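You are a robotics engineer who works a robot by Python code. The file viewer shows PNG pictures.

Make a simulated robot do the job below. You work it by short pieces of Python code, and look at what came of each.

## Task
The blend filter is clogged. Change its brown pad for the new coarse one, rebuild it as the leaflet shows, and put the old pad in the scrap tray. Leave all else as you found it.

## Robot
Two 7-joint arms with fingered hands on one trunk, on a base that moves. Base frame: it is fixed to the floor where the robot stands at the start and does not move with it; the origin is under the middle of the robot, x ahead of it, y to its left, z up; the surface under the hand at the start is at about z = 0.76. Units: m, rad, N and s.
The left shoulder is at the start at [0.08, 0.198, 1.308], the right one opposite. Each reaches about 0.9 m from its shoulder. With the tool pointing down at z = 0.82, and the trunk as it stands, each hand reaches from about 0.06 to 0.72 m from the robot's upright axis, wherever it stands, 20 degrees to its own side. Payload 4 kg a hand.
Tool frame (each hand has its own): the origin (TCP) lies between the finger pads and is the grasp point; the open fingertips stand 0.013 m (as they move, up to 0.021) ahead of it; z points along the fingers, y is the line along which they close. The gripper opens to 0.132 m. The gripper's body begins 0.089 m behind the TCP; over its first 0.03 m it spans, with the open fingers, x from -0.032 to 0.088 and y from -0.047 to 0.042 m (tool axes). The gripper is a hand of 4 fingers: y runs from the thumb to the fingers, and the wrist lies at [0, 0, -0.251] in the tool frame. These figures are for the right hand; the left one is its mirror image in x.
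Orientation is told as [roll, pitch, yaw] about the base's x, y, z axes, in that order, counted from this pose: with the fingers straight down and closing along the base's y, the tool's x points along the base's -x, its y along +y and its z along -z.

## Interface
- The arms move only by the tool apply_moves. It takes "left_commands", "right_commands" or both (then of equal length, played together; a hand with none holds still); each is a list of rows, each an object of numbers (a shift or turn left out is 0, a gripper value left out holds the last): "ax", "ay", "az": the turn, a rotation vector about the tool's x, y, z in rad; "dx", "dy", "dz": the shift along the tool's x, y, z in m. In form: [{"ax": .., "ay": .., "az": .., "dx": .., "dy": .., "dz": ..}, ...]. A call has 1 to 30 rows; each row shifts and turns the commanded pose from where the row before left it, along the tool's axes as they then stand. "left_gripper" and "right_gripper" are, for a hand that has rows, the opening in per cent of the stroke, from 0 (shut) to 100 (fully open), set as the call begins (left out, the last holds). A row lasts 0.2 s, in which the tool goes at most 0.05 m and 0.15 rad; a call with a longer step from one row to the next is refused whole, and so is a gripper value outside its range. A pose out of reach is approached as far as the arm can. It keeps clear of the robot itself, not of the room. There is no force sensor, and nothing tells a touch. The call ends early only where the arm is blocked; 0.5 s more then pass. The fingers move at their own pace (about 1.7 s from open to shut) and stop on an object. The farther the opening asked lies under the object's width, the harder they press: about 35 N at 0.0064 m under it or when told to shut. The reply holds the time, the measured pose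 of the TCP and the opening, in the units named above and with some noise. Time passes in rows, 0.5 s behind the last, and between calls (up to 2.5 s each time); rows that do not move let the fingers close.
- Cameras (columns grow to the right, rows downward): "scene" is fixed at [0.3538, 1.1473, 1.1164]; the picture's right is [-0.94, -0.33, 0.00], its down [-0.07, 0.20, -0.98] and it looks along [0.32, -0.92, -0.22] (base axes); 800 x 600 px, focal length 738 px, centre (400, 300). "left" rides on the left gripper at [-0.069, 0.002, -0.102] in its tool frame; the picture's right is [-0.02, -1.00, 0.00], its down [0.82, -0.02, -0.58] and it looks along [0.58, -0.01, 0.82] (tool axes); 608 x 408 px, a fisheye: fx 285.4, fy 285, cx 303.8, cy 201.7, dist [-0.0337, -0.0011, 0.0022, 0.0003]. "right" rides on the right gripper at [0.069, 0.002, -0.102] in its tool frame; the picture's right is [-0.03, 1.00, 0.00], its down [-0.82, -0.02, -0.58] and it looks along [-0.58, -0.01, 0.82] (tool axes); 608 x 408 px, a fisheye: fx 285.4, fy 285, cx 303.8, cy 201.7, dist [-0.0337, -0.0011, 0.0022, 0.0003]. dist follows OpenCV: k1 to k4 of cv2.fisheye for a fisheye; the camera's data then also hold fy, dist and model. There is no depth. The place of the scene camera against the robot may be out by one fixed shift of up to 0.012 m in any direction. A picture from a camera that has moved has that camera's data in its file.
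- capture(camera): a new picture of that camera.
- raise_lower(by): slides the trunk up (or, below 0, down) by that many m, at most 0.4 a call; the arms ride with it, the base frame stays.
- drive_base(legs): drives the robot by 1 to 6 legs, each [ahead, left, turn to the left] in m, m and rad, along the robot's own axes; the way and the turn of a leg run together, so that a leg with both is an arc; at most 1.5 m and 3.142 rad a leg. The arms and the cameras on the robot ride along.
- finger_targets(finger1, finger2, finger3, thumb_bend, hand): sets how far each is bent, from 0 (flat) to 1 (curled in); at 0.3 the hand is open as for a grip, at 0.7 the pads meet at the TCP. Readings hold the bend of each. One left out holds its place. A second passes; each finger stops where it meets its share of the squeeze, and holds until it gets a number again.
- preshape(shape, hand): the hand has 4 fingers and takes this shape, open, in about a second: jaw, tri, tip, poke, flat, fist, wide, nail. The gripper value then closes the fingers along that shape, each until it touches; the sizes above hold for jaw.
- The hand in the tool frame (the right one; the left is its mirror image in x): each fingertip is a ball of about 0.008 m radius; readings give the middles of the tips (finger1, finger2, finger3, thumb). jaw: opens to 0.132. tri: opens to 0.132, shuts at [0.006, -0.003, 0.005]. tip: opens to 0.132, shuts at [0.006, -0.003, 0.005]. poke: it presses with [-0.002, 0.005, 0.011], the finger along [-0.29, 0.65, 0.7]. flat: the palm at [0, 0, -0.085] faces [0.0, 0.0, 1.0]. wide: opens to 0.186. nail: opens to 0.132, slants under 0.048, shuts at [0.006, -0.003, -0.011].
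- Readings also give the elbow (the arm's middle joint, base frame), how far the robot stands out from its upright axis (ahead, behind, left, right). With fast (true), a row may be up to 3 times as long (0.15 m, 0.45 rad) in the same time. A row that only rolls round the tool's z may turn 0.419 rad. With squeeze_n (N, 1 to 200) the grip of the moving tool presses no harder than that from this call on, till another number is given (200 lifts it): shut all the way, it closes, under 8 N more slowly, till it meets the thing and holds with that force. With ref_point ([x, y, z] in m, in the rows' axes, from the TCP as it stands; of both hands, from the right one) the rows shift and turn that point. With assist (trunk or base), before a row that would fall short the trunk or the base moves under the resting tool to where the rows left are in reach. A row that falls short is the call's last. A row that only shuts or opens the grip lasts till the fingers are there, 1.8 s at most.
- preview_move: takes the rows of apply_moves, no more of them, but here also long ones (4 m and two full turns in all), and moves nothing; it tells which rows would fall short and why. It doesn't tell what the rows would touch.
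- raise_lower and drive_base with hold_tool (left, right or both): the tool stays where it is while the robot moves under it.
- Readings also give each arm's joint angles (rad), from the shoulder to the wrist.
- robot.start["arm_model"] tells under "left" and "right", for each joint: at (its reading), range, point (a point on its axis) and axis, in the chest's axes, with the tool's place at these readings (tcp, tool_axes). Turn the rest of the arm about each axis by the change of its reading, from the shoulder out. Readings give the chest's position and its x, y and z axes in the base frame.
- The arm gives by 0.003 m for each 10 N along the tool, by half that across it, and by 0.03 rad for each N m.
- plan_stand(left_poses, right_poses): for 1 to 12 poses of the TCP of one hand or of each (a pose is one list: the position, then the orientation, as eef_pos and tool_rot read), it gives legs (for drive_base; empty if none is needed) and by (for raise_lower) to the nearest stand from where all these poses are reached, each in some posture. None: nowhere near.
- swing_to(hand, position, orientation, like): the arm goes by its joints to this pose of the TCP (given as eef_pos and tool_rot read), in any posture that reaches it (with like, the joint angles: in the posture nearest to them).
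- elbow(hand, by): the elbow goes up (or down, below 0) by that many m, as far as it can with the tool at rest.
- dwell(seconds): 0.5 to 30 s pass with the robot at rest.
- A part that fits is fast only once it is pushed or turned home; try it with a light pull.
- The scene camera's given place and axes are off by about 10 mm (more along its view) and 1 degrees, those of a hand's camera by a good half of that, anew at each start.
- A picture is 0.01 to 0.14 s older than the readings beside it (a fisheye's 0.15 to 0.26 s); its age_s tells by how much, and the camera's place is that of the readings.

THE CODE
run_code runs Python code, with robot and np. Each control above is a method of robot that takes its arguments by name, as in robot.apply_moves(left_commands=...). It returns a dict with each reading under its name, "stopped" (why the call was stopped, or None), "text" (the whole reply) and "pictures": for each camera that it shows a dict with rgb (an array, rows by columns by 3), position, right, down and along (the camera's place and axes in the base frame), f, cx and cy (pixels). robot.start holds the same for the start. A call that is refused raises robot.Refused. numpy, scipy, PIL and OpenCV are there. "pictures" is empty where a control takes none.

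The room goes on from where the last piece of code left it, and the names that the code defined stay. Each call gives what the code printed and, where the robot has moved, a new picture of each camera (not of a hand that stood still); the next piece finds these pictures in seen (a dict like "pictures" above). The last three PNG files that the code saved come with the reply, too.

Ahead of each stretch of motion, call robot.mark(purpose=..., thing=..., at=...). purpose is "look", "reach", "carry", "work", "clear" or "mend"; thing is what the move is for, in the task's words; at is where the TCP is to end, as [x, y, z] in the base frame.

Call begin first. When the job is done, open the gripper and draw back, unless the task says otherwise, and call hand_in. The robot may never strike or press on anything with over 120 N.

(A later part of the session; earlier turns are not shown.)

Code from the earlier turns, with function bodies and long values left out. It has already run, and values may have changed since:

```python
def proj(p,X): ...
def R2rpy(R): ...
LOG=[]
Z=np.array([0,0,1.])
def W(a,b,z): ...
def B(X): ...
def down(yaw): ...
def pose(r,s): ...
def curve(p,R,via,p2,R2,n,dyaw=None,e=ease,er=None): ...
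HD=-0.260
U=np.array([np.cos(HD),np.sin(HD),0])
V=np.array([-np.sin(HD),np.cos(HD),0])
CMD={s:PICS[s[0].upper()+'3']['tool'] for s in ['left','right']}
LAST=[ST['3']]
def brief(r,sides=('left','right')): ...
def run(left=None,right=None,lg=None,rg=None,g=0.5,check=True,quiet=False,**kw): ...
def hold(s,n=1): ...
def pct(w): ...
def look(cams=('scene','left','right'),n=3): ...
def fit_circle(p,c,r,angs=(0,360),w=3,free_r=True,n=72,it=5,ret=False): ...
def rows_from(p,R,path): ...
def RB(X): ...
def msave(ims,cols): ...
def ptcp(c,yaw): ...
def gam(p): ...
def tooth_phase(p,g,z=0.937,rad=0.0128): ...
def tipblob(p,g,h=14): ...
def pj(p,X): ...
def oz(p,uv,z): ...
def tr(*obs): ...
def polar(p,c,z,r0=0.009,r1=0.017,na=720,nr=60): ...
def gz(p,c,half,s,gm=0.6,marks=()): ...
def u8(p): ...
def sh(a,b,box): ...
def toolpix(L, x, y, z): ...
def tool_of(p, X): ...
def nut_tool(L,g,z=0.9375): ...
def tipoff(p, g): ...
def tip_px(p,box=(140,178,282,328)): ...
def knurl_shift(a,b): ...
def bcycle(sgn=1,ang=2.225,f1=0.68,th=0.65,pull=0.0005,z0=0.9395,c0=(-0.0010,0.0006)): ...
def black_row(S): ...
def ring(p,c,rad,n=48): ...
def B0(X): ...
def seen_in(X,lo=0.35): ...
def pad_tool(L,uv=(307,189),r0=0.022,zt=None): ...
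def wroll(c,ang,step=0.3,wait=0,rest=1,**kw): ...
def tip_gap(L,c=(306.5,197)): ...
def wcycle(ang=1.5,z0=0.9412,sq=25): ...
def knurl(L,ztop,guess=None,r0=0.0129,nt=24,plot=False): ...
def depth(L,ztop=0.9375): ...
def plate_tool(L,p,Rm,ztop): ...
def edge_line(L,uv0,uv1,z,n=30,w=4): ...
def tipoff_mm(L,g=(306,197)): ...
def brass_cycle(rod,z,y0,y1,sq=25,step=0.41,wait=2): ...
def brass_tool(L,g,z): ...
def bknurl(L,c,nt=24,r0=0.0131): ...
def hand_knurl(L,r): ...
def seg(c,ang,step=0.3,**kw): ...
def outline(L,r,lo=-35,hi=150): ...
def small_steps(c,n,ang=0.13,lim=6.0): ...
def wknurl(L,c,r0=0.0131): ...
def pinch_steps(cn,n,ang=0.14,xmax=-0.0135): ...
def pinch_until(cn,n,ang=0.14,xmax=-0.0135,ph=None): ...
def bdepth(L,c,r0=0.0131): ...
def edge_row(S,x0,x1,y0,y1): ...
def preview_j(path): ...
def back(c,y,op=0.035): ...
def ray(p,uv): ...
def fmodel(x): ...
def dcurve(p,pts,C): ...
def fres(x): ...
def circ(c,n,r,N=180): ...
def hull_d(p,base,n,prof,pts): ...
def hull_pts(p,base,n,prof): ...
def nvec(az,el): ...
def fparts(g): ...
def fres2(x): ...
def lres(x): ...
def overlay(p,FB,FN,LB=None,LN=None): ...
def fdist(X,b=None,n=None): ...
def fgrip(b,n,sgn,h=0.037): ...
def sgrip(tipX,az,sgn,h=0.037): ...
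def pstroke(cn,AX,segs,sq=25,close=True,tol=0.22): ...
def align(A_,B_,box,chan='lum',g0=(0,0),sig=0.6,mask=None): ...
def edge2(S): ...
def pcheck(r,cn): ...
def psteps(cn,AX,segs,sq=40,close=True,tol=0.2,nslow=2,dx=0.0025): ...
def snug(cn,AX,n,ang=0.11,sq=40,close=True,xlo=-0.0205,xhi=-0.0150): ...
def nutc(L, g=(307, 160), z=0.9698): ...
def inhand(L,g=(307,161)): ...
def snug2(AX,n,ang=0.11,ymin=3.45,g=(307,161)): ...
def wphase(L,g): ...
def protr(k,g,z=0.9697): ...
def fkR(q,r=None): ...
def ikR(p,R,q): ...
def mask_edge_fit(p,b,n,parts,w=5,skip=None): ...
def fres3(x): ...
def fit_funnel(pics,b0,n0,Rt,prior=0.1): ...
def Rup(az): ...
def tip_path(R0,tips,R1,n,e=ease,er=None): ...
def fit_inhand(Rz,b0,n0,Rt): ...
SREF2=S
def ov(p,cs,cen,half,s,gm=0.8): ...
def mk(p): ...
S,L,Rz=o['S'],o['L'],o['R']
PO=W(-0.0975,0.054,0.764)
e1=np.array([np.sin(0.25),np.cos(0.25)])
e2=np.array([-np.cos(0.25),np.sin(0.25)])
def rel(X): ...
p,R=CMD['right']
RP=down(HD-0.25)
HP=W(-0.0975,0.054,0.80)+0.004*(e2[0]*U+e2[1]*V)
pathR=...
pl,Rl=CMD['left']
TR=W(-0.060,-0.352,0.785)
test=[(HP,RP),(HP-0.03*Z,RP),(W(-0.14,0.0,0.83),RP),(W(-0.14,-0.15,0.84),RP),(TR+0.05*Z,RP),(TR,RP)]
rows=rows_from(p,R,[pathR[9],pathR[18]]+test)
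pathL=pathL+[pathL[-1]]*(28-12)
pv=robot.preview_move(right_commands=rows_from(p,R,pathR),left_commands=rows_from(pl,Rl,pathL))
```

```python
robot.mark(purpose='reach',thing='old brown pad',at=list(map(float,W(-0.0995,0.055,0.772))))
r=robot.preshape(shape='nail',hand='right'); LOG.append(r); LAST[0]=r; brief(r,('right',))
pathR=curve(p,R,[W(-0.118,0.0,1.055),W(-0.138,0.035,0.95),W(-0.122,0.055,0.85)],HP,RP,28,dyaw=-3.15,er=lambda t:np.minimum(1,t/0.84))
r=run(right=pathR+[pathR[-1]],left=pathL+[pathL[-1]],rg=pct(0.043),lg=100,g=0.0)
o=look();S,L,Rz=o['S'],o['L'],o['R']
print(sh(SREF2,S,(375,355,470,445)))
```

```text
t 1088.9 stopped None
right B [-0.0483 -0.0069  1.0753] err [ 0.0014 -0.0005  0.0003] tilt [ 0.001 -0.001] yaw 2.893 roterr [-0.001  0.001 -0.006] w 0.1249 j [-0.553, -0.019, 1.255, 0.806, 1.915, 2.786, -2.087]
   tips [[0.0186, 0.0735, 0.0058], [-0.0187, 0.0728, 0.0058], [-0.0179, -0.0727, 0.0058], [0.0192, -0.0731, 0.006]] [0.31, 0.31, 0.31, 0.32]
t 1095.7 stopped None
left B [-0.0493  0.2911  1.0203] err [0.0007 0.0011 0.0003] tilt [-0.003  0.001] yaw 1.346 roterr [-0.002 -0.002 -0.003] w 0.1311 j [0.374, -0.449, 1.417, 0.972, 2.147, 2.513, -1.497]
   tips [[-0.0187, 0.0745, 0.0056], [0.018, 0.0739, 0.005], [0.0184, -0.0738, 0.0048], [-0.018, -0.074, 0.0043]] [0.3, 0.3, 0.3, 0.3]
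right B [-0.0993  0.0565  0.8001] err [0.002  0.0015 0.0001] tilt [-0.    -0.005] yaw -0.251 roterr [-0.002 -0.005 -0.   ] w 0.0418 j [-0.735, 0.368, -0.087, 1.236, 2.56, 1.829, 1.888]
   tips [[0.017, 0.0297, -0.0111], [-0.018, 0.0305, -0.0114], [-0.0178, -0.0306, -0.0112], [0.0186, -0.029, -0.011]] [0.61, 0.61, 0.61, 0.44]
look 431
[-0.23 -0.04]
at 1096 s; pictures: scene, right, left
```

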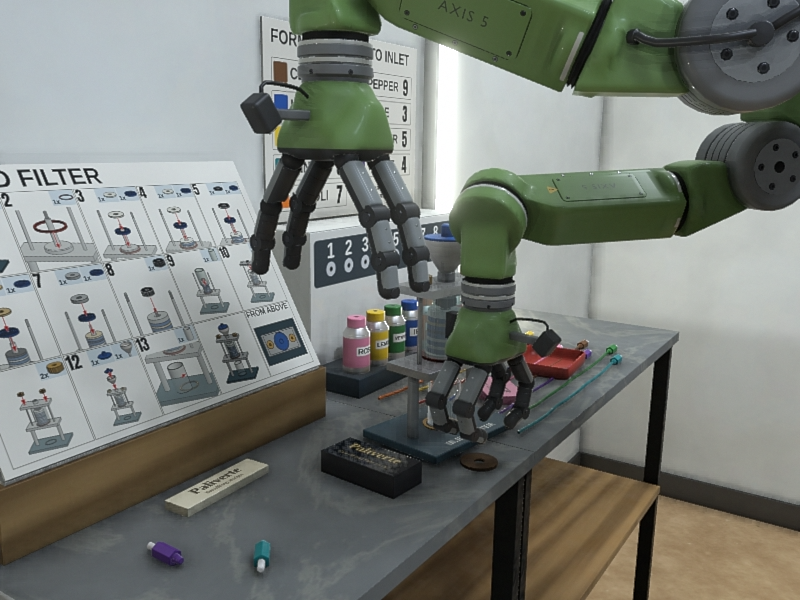

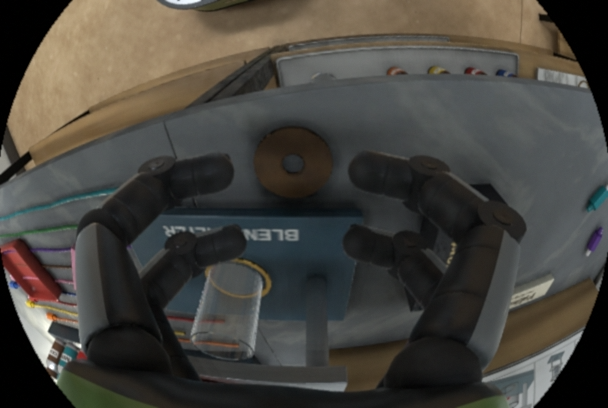

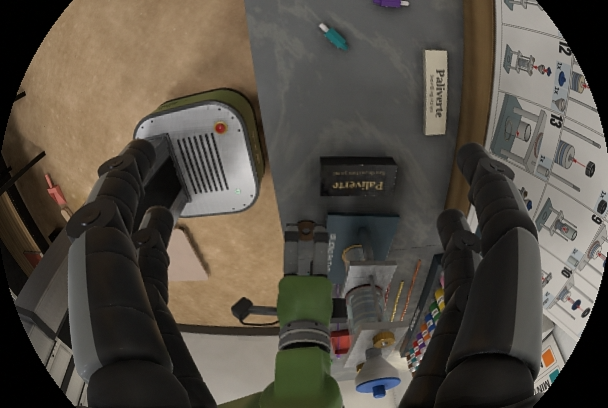

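```python
print(sh(SREF2,S,(360,400,422,440)))
pR,RR=pose(LAST[0],'right')
cP,rP,eP=fit_circle(Rz,PO,0.022,angs=(-100,100)); print(B(cP),rP,eP,RR.T@(cP-pR))
cP2,rP2,eP2=fit_circle(Rz,PO,0.022); print(B(cP2),rP2,eP2,RR.T@(cP2-pR))
T=[pR+RR@np.array(t) for t in LAST[0]['right_fingertips']]
f=msave([gz(Rz,(295,195),130,3,0.6,[proj(Rz,circ(cP,Z,rP,40))]+[np.array([pj(Rz,t)]) for t in T]),gz(S,(478,430),65,6,0.6,[np.array([pj(S,t)]) for t in T])],2); print(f)
```

```text
[0.04 0.02]
[-0.09687938  0.0535939   0.764     ] 0.022070819771503655 0.18830514033061874 [-0.0029159  -0.00216184  0.03611503]
[-0.09725032  0.05373049  0.764     ] 0.02223433519848647 0.24257519129632407 [-0.00252269 -0.00212146  0.03611306]
p285.png
at 1096 s; pictures: p285.png
```

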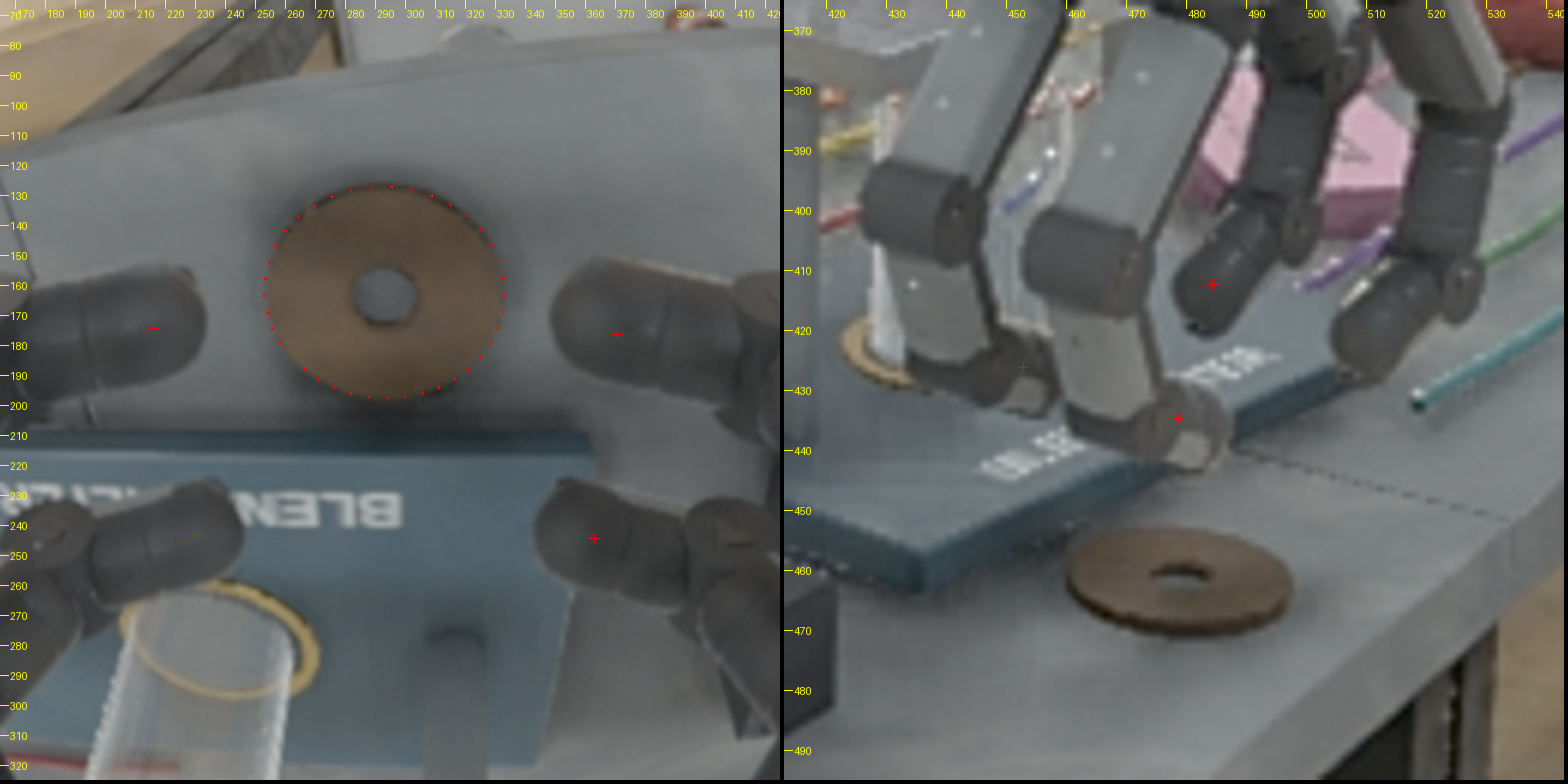

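```python
for uv in [(250,209),(340,209)]:
    X=oz(Rz,uv,0.760); print(RR.T@(X-pR))
p,R=CMD['right']
tgt=np.array([cP2[0],cP2[1],0.7575])-R@np.array([-0.0015,0,0])
tgt=tgt-0.001*U-0.0005*V
print(B(tgt))
r=run(right=curve(p,R,[],tgt,R,6)+[(tgt,R)]*2,g=0.0)
o=look();S,L,Rz=o['S'],o['L'],o['R']
pR,RR=pose(LAST[0],'right')
cP3,rP3,eP3=fit_circle(Rz,cP2,0.022); print(B(cP3),rP3,eP3,RR.T@(cP3-pR))
f=msave([gz(Rz,(295,200),130,3,0.6),gz(S,(478,450),50,8,0.6)],2); print(f)
```

```text
[-0.03617482 -0.03090205  0.04028138]
[-0.03661867  0.0258831   0.0402836 ]
[-0.09970369  0.05360159  0.7575    ]
t 1097.4 stopped None
right B [-0.0978  0.0534  0.7579] err [ 0.0019 -0.0002  0.0004] tilt [-0.002 -0.003] yaw -0.253 roterr [-0.003 -0.002 -0.004] w 0.0418 j [-0.728, 0.436, -0.15, 1.072, 2.655, 1.616, 1.976]
   tips [[0.0175, 0.0306, -0.0113], [-0.018, 0.0305, -0.0114], [-0.0178, -0.0306, -0.0112], [0.0186, -0.029, -0.011]] [0.61, 0.61, 0.61, 0.44]
look 432
[-0.09731926  0.05378628  0.764     ] 0.022200393307773313 0.4793249246739606 [-0.00040046  0.00044148 -0.00609972]
p286.png
at 1097 s; pictures: scene, right, p286.png
```

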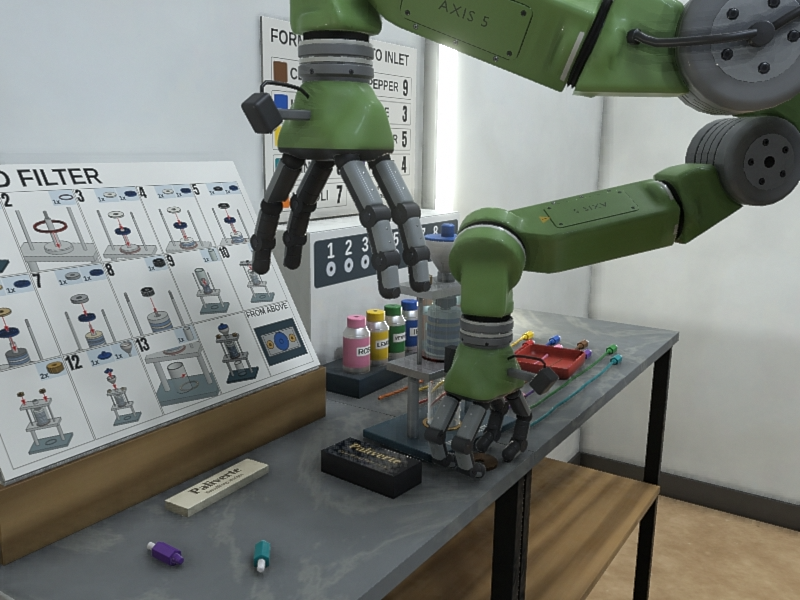

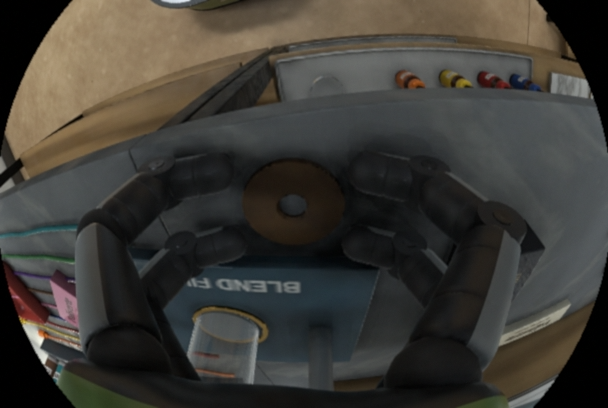

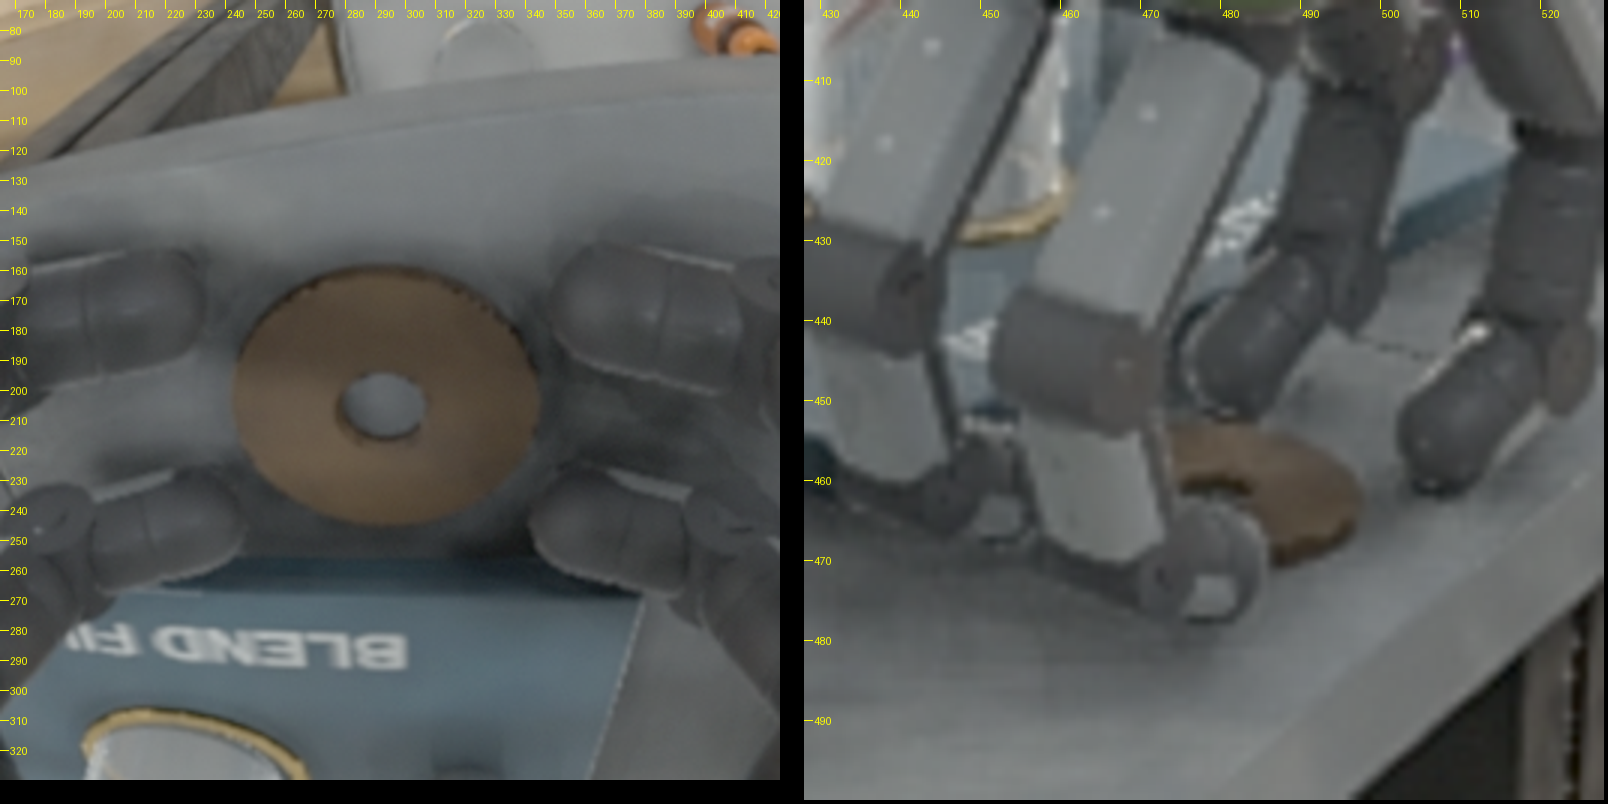

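```python
p,R=CMD['right']
p2=p-0.002*Z
r=run(right=[(p2,R)]*2,g=0.0)
r=run(right=hold('right',1),rg=0,squeeze_n=5,g=0.0)
o=look(('scene','right'));S,Rz=o['S'],o['R']
pR,RR=pose(LAST[0],'right')
f=msave([gz(Rz,(295,200),130,3,0.6),gz(S,(478,450),50,8,0.6)],2); print(f)
```

```text
t 1097.9 stopped None
right B [-0.0977  0.0539  0.7574] err [0.002  0.0003 0.0019] tilt [ 0.    -0.007] yaw -0.252 roterr [-0.003 -0.006 -0.002] w 0.0421 j [-0.728, 0.44, -0.15, 1.063, 2.658, 1.609, 1.981]
   tips [[0.019, 0.0286, -0.0107], [-0.0178, 0.0297, -0.0107], [-0.0178, -0.0306, -0.0112], [0.0195, -0.0301, -0.0099]] [0.61, 0.61, 0.61, 0.44]
t 1098.6 stopped None
right B [-0.0965  0.0534  0.7568] err [ 0.0032 -0.0002  0.0013] tilt [-0.001 -0.003] yaw -0.252 roterr [-0.002 -0.002 -0.003] w 0.0334 j [-0.728, 0.442, -0.15, 1.063, 2.656, 1.609, 1.981]
   tips [[0.0183, 0.0232, -0.0117], [-0.0176, 0.0235, -0.0107], [-0.0178, -0.022, -0.0119], [0.0191, -0.0242, -0.011]] [0.66, 0.66, 0.66, 0.51]
look 433
p287.png
at 1099 s; pictures: scene, right, p287.png
```

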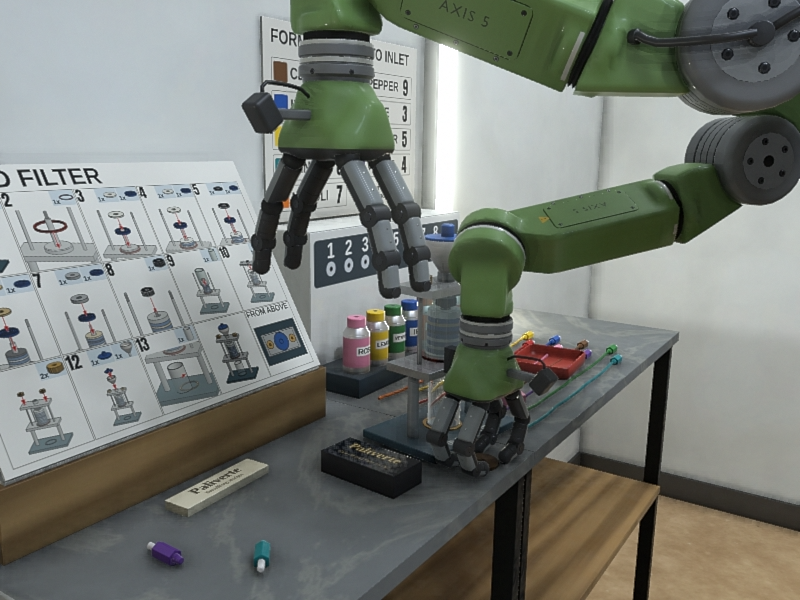

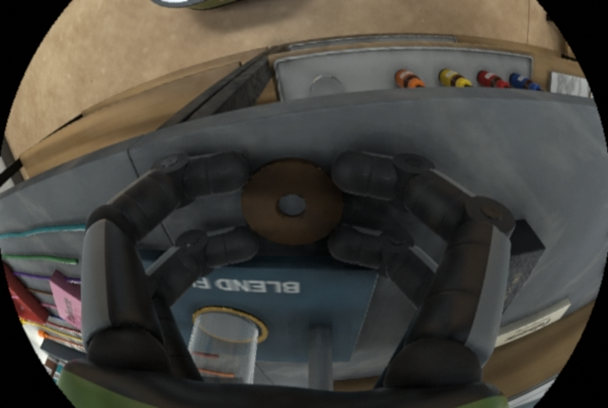

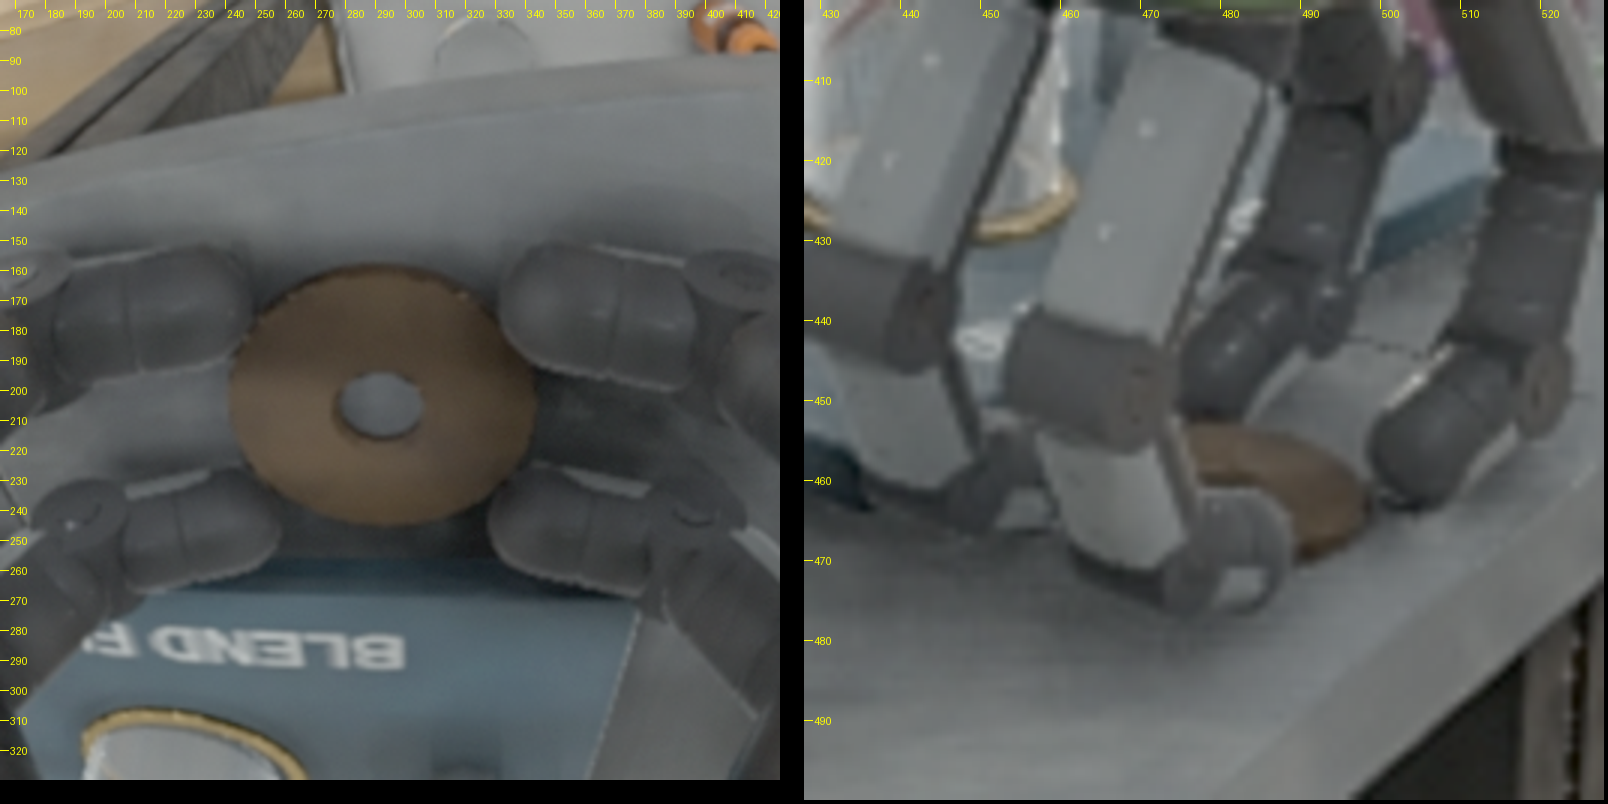

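```python
r=run(right=hold('right',2),g=0.0)
o=look(('scene','right'));S,Rz=o['S'],o['R']
f=msave([gz(Rz,(295,200),130,3,0.6),gz(S,(478,450),50,8,0.6)],2); print(f)
```

```text
t 1099.4 stopped None
right B [-0.0963  0.0539  0.7569] err [0.0034 0.0003 0.0014] tilt [-0.001 -0.006] yaw -0.253 roterr [-0.003 -0.005 -0.004] w 0.0273 j [-0.728, 0.442, -0.15, 1.063, 2.656, 1.609, 1.981]
   tips [[0.0181, 0.0209, -0.0111], [-0.0182, 0.0212, -0.011], [-0.0178, -0.022, -0.0119], [0.019, -0.0215, -0.0109]] [0.68, 0.67, 0.66, 0.51]
look 434
p288.png
at 1099 s; pictures: scene, p288.png
```

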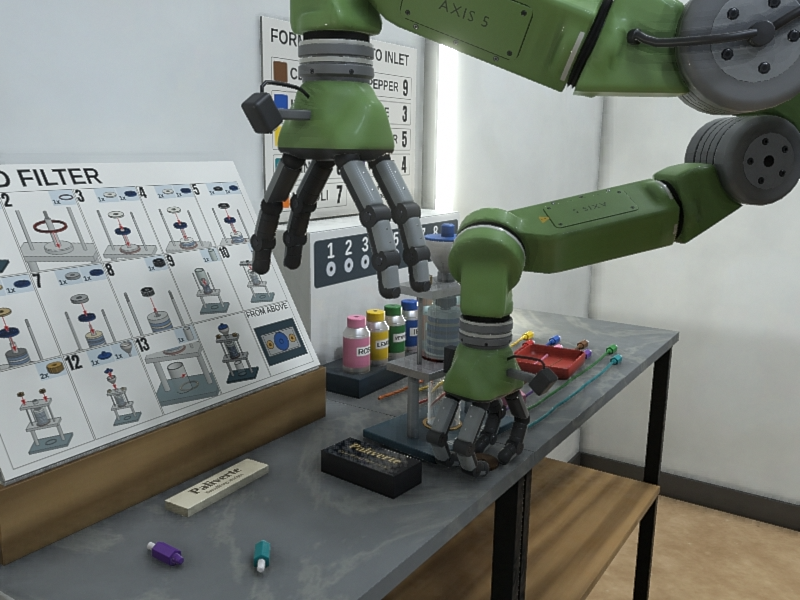

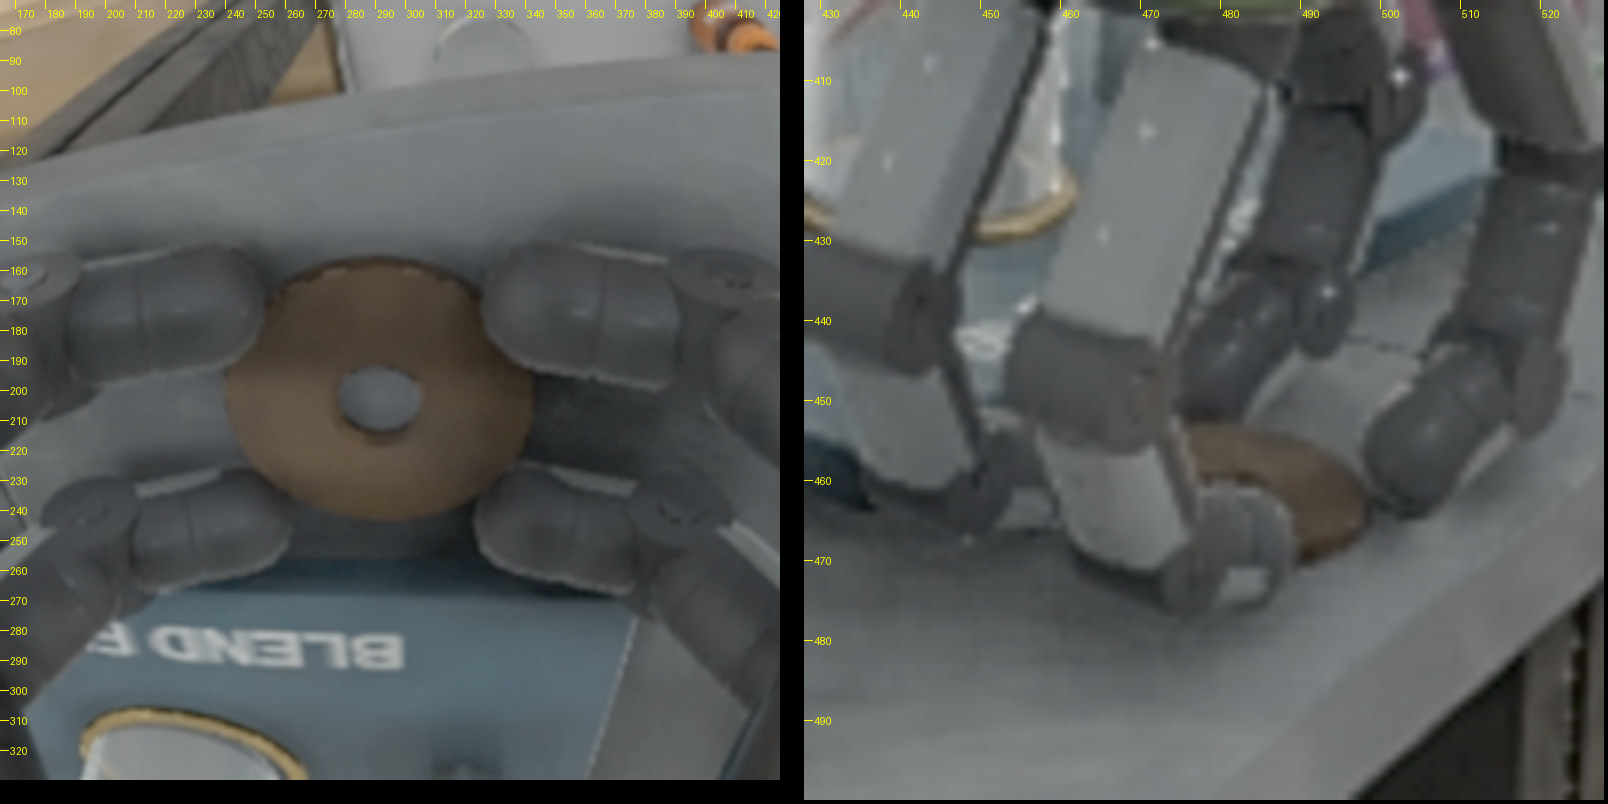

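```python
p,R=CMD['right']
robot.mark(purpose='carry',thing='old brown pad',at=list(map(float,W(-0.060,-0.352,0.765))))
path=[(p+dz*Z,R) for dz in (0.004,0.011,0.018)]
r=run(right=path+[path[-1]],g=0.0)
o=look(('scene','right'));S,Rz=o['S'],o['R']
f=msave([gz(Rz,(295,200),130,3,0.6),gz(S,(478,440),50,8,0.6)],2); print(f)
```

```text
t 1100.5 stopped None
right B [-0.0971  0.054   0.7731] err [ 0.0026  0.0004 -0.0004] tilt [-0.001 -0.005] yaw -0.253 roterr [-0.003 -0.004 -0.003] w 0.0272 j [-0.728, 0.408, -0.122, 1.129, 2.623, 1.691, 1.943]
   tips [[0.0181, 0.0209, -0.0111], [-0.0182, 0.0212, -0.011], [-0.0187, -0.0226, -0.0104], [0.019, -0.0215, -0.0109]] [0.68, 0.68, 0.66, 0.51]
look 435
p289.png
at 1100 s; pictures: scene, right, p289.png
```

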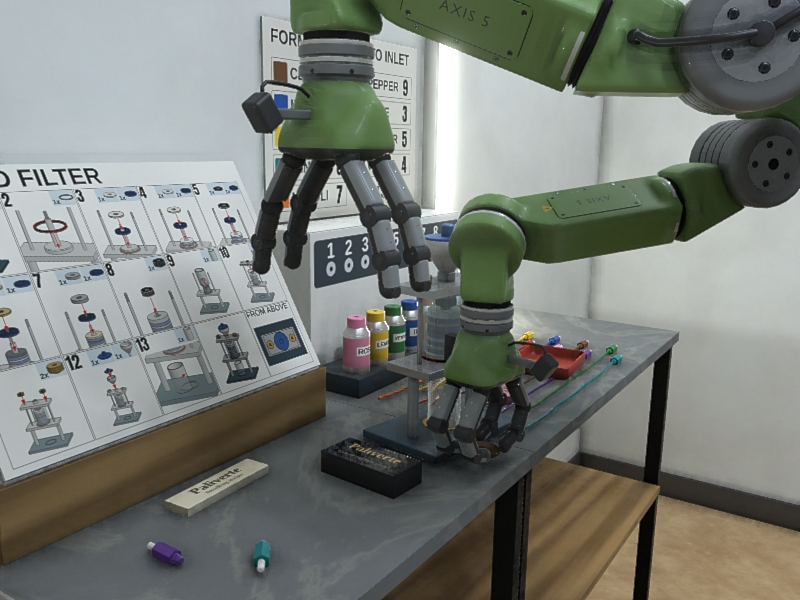

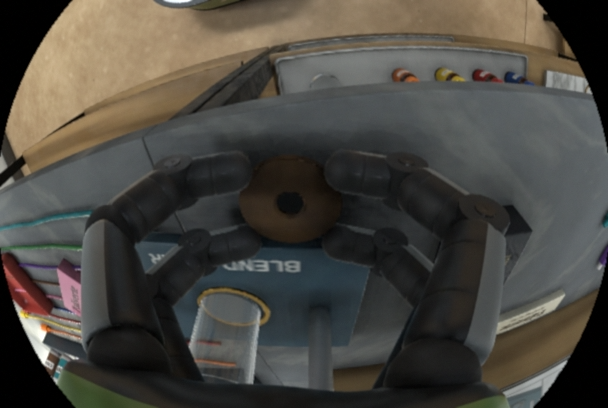

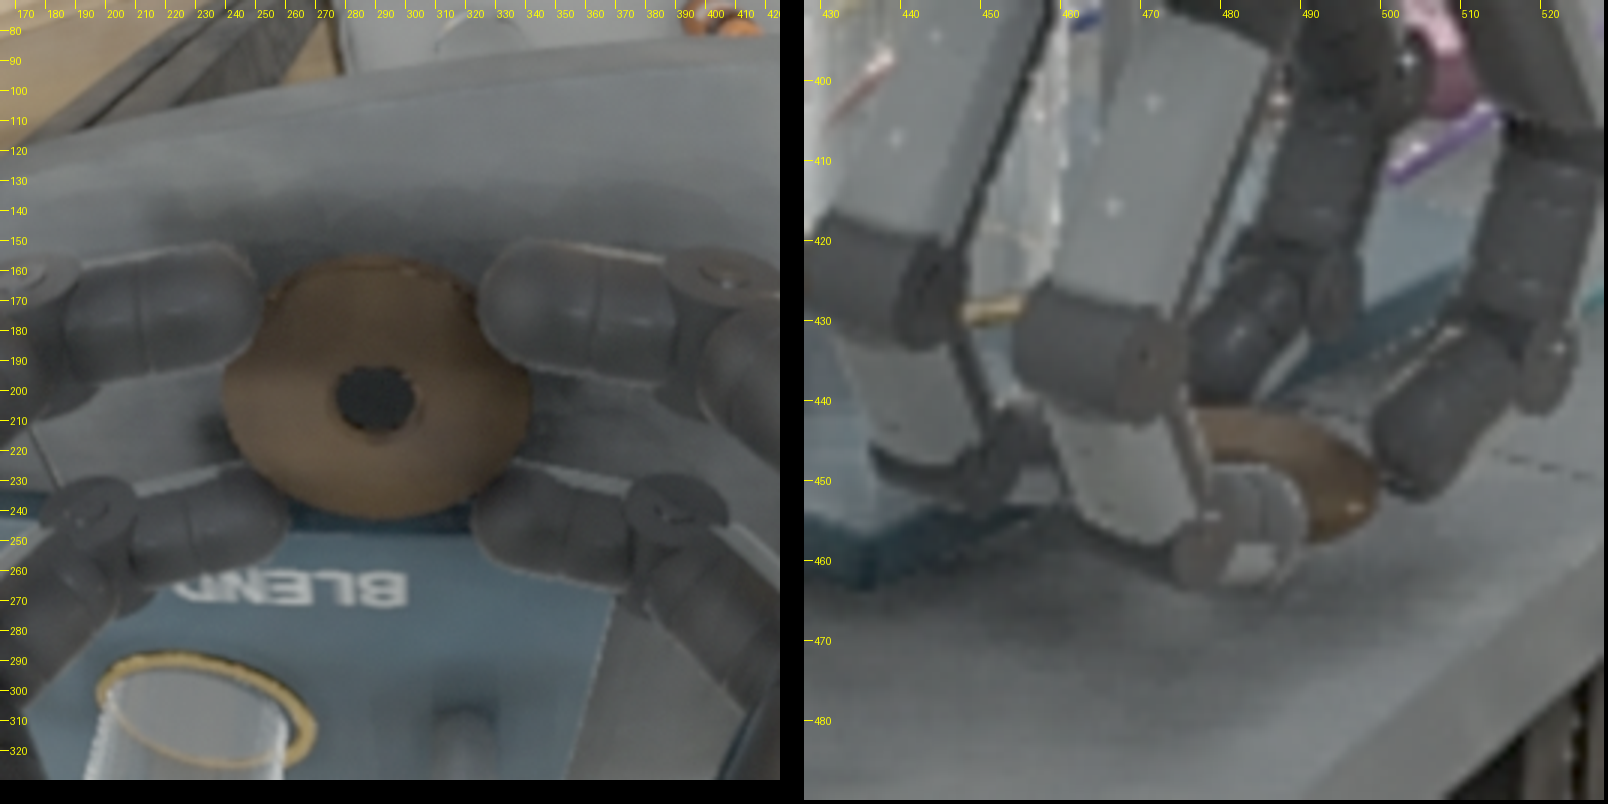

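```python
p,R=CMD['right']
def SD(s,d,z): return W(-0.0985+s*e1[0]+d*e2[0],0.054+s*e1[1]+d*e2[1],z)
RT=down(HD-0.11)
via=[SD(-0.04,0.006,0.792),SD(-0.11,0.003,0.798),SD(-0.18,-0.004,0.802),W(-0.112,-0.22,0.808),W(-0.078,-0.31,0.810)]
path=curve(p,R,via,W(-0.060,-0.352,0.805),RT,22,er=lambda t:np.clip((t-0.5)/0.5,0,1))
for q,Rq in path: print(B(q).round(3),rel(q),B0(q).round(3)[0])
pv=robot.preview_move(right_commands=rows_from(p,R,path)); print(pv['text'])
```

```text
[-0.103  0.046  0.779] [-0.0091  0.0036] -0.099
[-0.107  0.036  0.785] [-0.02    0.0052] -0.102
[-0.112  0.023  0.79 ] [-0.0335  0.0066] -0.106
[-0.117  0.008  0.793] [-0.0497  0.0072] -0.108
[-0.121 -0.011  0.795] [-0.0687  0.0067] -0.11
[-0.125 -0.032  0.797] [-0.0899  0.0055] -0.112
[-0.129 -0.054  0.798] [-0.1124  0.0038] -0.113
[-0.134 -0.077  0.8  ] [-0.1364  0.0033] -0.116
[-0.139 -0.102  0.801] [-0.1611  0.0019] -0.118
[-0.138 -0.126  0.802] [-0.1845 -0.0048] -0.114
[-0.133 -0.15   0.804] [-0.2069 -0.0159] -0.106
[-0.126 -0.175  0.806] [-0.2289 -0.0286] -0.096
[-0.119 -0.199  0.807] [-0.2503 -0.042 ] -0.086
[-0.111 -0.222  0.808] [-0.2711 -0.055 ] -0.076
[-0.104 -0.245  0.809] [-0.2908 -0.0679] -0.065
[-0.096 -0.266  0.809] [-0.3092 -0.0807] -0.055
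[-0.088 -0.285  0.81 ] [-0.3262 -0.093 ] -0.045
[-0.081 -0.303  0.81 ] [-0.3417 -0.1044] -0.036
[-0.074 -0.319  0.81 ] [-0.3554 -0.1146] -0.028
[-0.069 -0.332  0.808] [-0.3672 -0.1236] -0.02
[-0.064 -0.344  0.806] [-0.3768 -0.131 ] -0.014
[-0.06  -0.352  0.805] [-0.3841 -0.1368] -0.009
every row is in reach
right fingertips at the last pose, as now bent (base frame): [[0.49, -0.028, 0.815], [0.525, -0.037, 0.815], [0.514, -0.08, 0.814], [0.478, -0.07, 0.815]]
at 1100 s; pictures: scene
```

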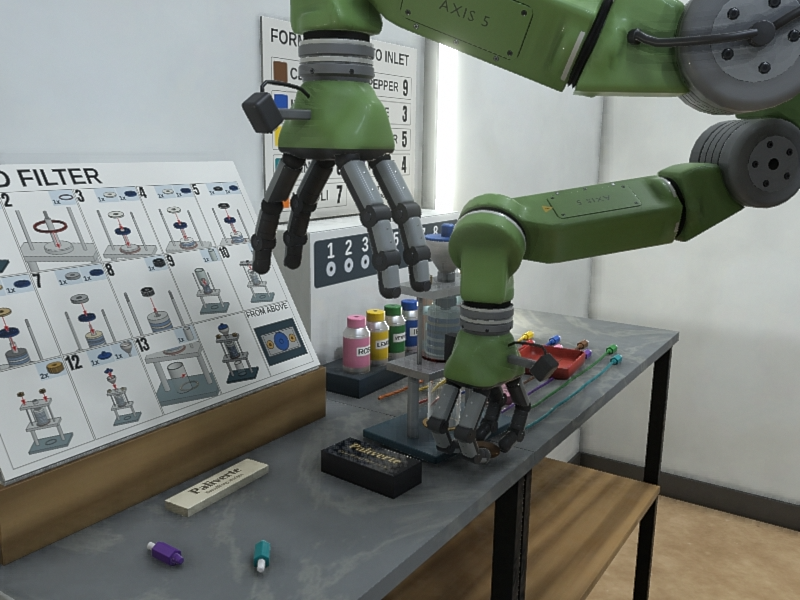

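```python
r=run(right=path+[path[-1]],g=0.0)
o=look(('scene','right'));S,Rz=o['S'],o['R']
print(sh(SREF2,S,(375,355,470,445)))
pR,RR=pose(LAST[0],'right')
f=msave([gz(Rz,(295,170),160,3,0.7),gz(S,(548,340),60,8,0.7)],2); print(f)
```

```text
t 1105.4 stopped None
right B [-0.0592 -0.3513  0.8041] err [ 0.0008  0.0007 -0.0009] tilt [-0.001  0.004] yaw -0.111 roterr [ 0.     0.004 -0.   ] w 0.0272 j [0.248, 0.229, 0.026, 1.328, 2.513, 1.932, 0.714]
   tips [[0.0181, 0.0209, -0.0111], [-0.0178, 0.0203, -0.011], [-0.0187, -0.0226, -0.0104], [0.019, -0.0215, -0.0109]] [0.68, 0.68, 0.66, 0.51]
look 436
[-0.04  0.  ]
p290.png
at 1105 s; pictures: scene, right, p290.png
```

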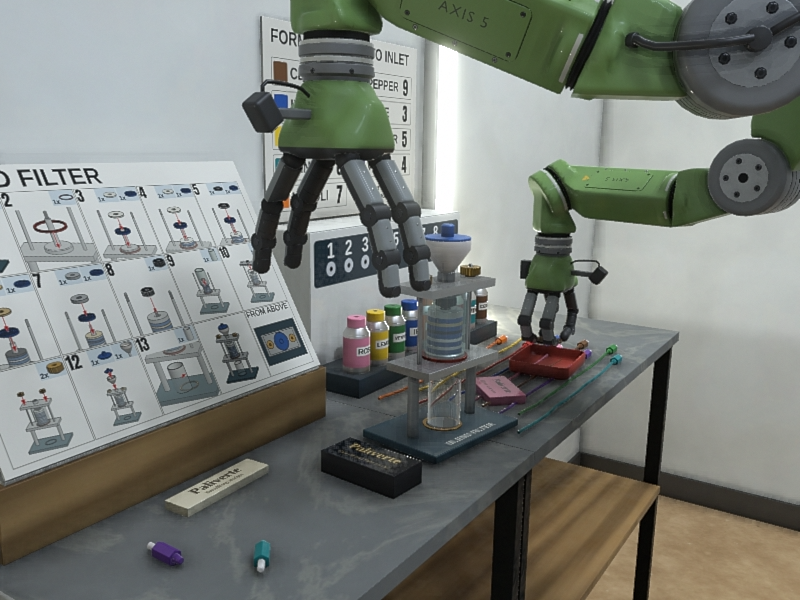

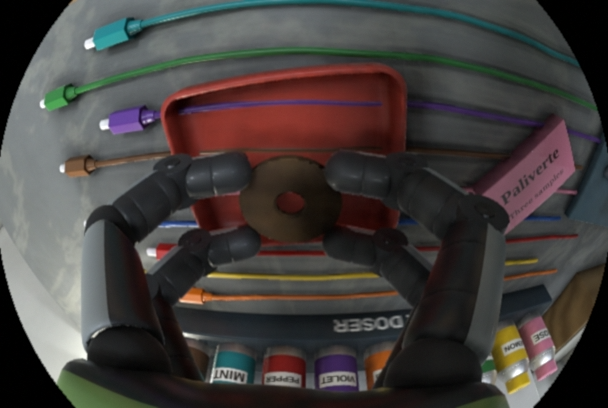

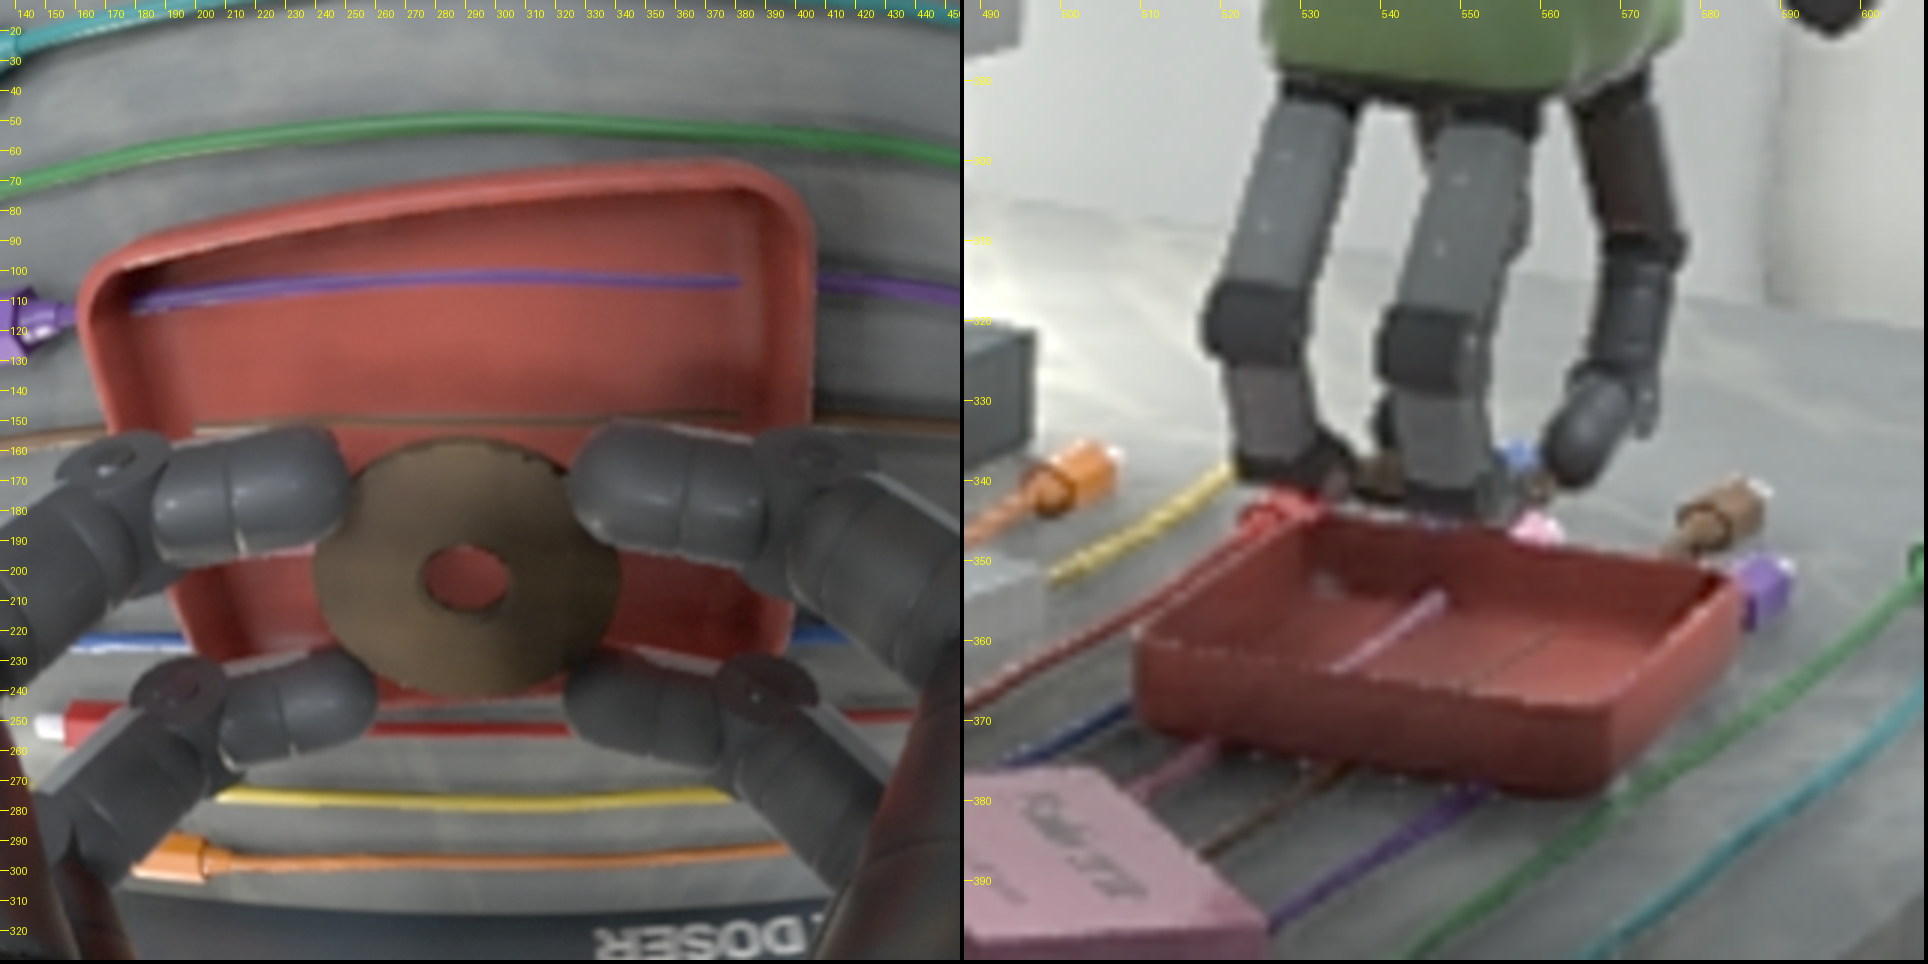

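```python
for nm,uv in [('Lin',(166.5,116)),('Lin',(176,150)),('Lin',(201,224)),('Rin',(399.5,105)),('Rin',(400,145)),('Rin',(394,218)),('near',(230,86)),('near',(360,70)),('far',(280,245))]:
    X=oz(Rz,uv,0.780); print(nm,(RR.T@(X-pR)).round(4),B(X).round(4))
for nm,uv in [('Lfloor',(198,153)),('Rfloor',(381.5,148)),('Rfloor',(381.5,104))]:
    X=oz(Rz,uv,0.7635); print(nm,(RR.T@(X-pR)).round(4))
for uv,z in [((566,379.5),0.760),((510,370),0.76)]:
    X=oz(S,uv,z); print(B(X).round(4),[pj(S,X+h*Z).round(1) for h in (0.018,0.02,0.022)])
# finger joints in tool frame (from the picture, x=+0.0275 outer face)
from numpy.linalg import norm
for uv in [(171,163),(402,162)]:
    o_,d_=None,None
    X1=oz(Rz,uv,0.80); X2=oz(Rz,uv,0.84); a1=RR.T@(X1-pR); a2=RR.T@(X2-pR); t=(0.027-a1[0])/(a2[0]-a1[0]); print('joint',(a1+t*(a2-a1)).round(4))
```

```text
Lin [ 0.0341 -0.0639  0.0243] [-0.1003 -0.411   0.78  ]
Lin [ 0.0147 -0.0625  0.0242] [-0.0809 -0.4117  0.78  ]
Lin [-0.0352 -0.0589  0.024 ] [-0.0308 -0.4137  0.78  ]
Rin [0.036  0.05   0.0242] [-0.0896 -0.2976  0.78  ]
Rin [0.0151 0.0528 0.0241] [-0.0685 -0.2971  0.78  ]
Rin [-0.0314  0.0569  0.0239] [-0.0219 -0.2982  0.78  ]
near [ 0.0455 -0.0284  0.0243] [-0.1077 -0.3745  0.78  ]
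near [0.0517 0.0301 0.0243] [-0.1074 -0.3157  0.78  ]
far [-0.0517 -0.0111  0.0239] [-0.0092 -0.368   0.78  ]
Lfloor [ 0.0045 -0.0573  0.0407]
Rfloor [0.0056 0.048  0.0406]
Rfloor [0.0314 0.0455 0.0407]
[-0.1044 -0.3097  0.76  ] [array([566.7, 368.6]), array([566.8, 367.4]), array([566.9, 366.2])]
[-0.0108 -0.3127  0.76  ] [array([510.5, 359.5]), array([510.6, 358.3]), array([510.7, 357.1])]
joint [ 0.027  -0.0443 -0.0154]
joint [ 0.027   0.0392 -0.0178]
at 1105 s; pictures: none, as the robot has not moved
```

```python
p,R=CMD['right']
RT2=down(HD-0.02)
tg=W(-0.061,-0.3535,0.7608)
r=run(right=curve(p,R,[],tg,RT2,7,er=lambda t:np.minimum(1,t*2))+[(tg,RT2)],g=0.0)
o=look(('scene','right'));S,Rz=o['S'],o['R']
f=msave([gz(Rz,(295,190),160,3,0.7),gz(S,(548,350),60,8,0.7)],2); print(f)
```

```text
t 1107.3 stopped None
right B [-0.062  -0.3536  0.7614] err [-0.001  -0.0001  0.0006] tilt [-0.001  0.   ] yaw -0.029 roterr [-0.001  0.    -0.008] w 0.0272 j [0.257, 0.281, -0.04, 1.201, 2.611, 1.73, 0.719]
   tips [[0.0181, 0.0209, -0.0111], [-0.0178, 0.0203, -0.011], [-0.0184, -0.0227, -0.0105], [0.019, -0.0215, -0.0109]] [0.68, 0.68, 0.66, 0.51]
look 437
p291.png
at 1107 s; pictures: scene, right, p291.png
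```

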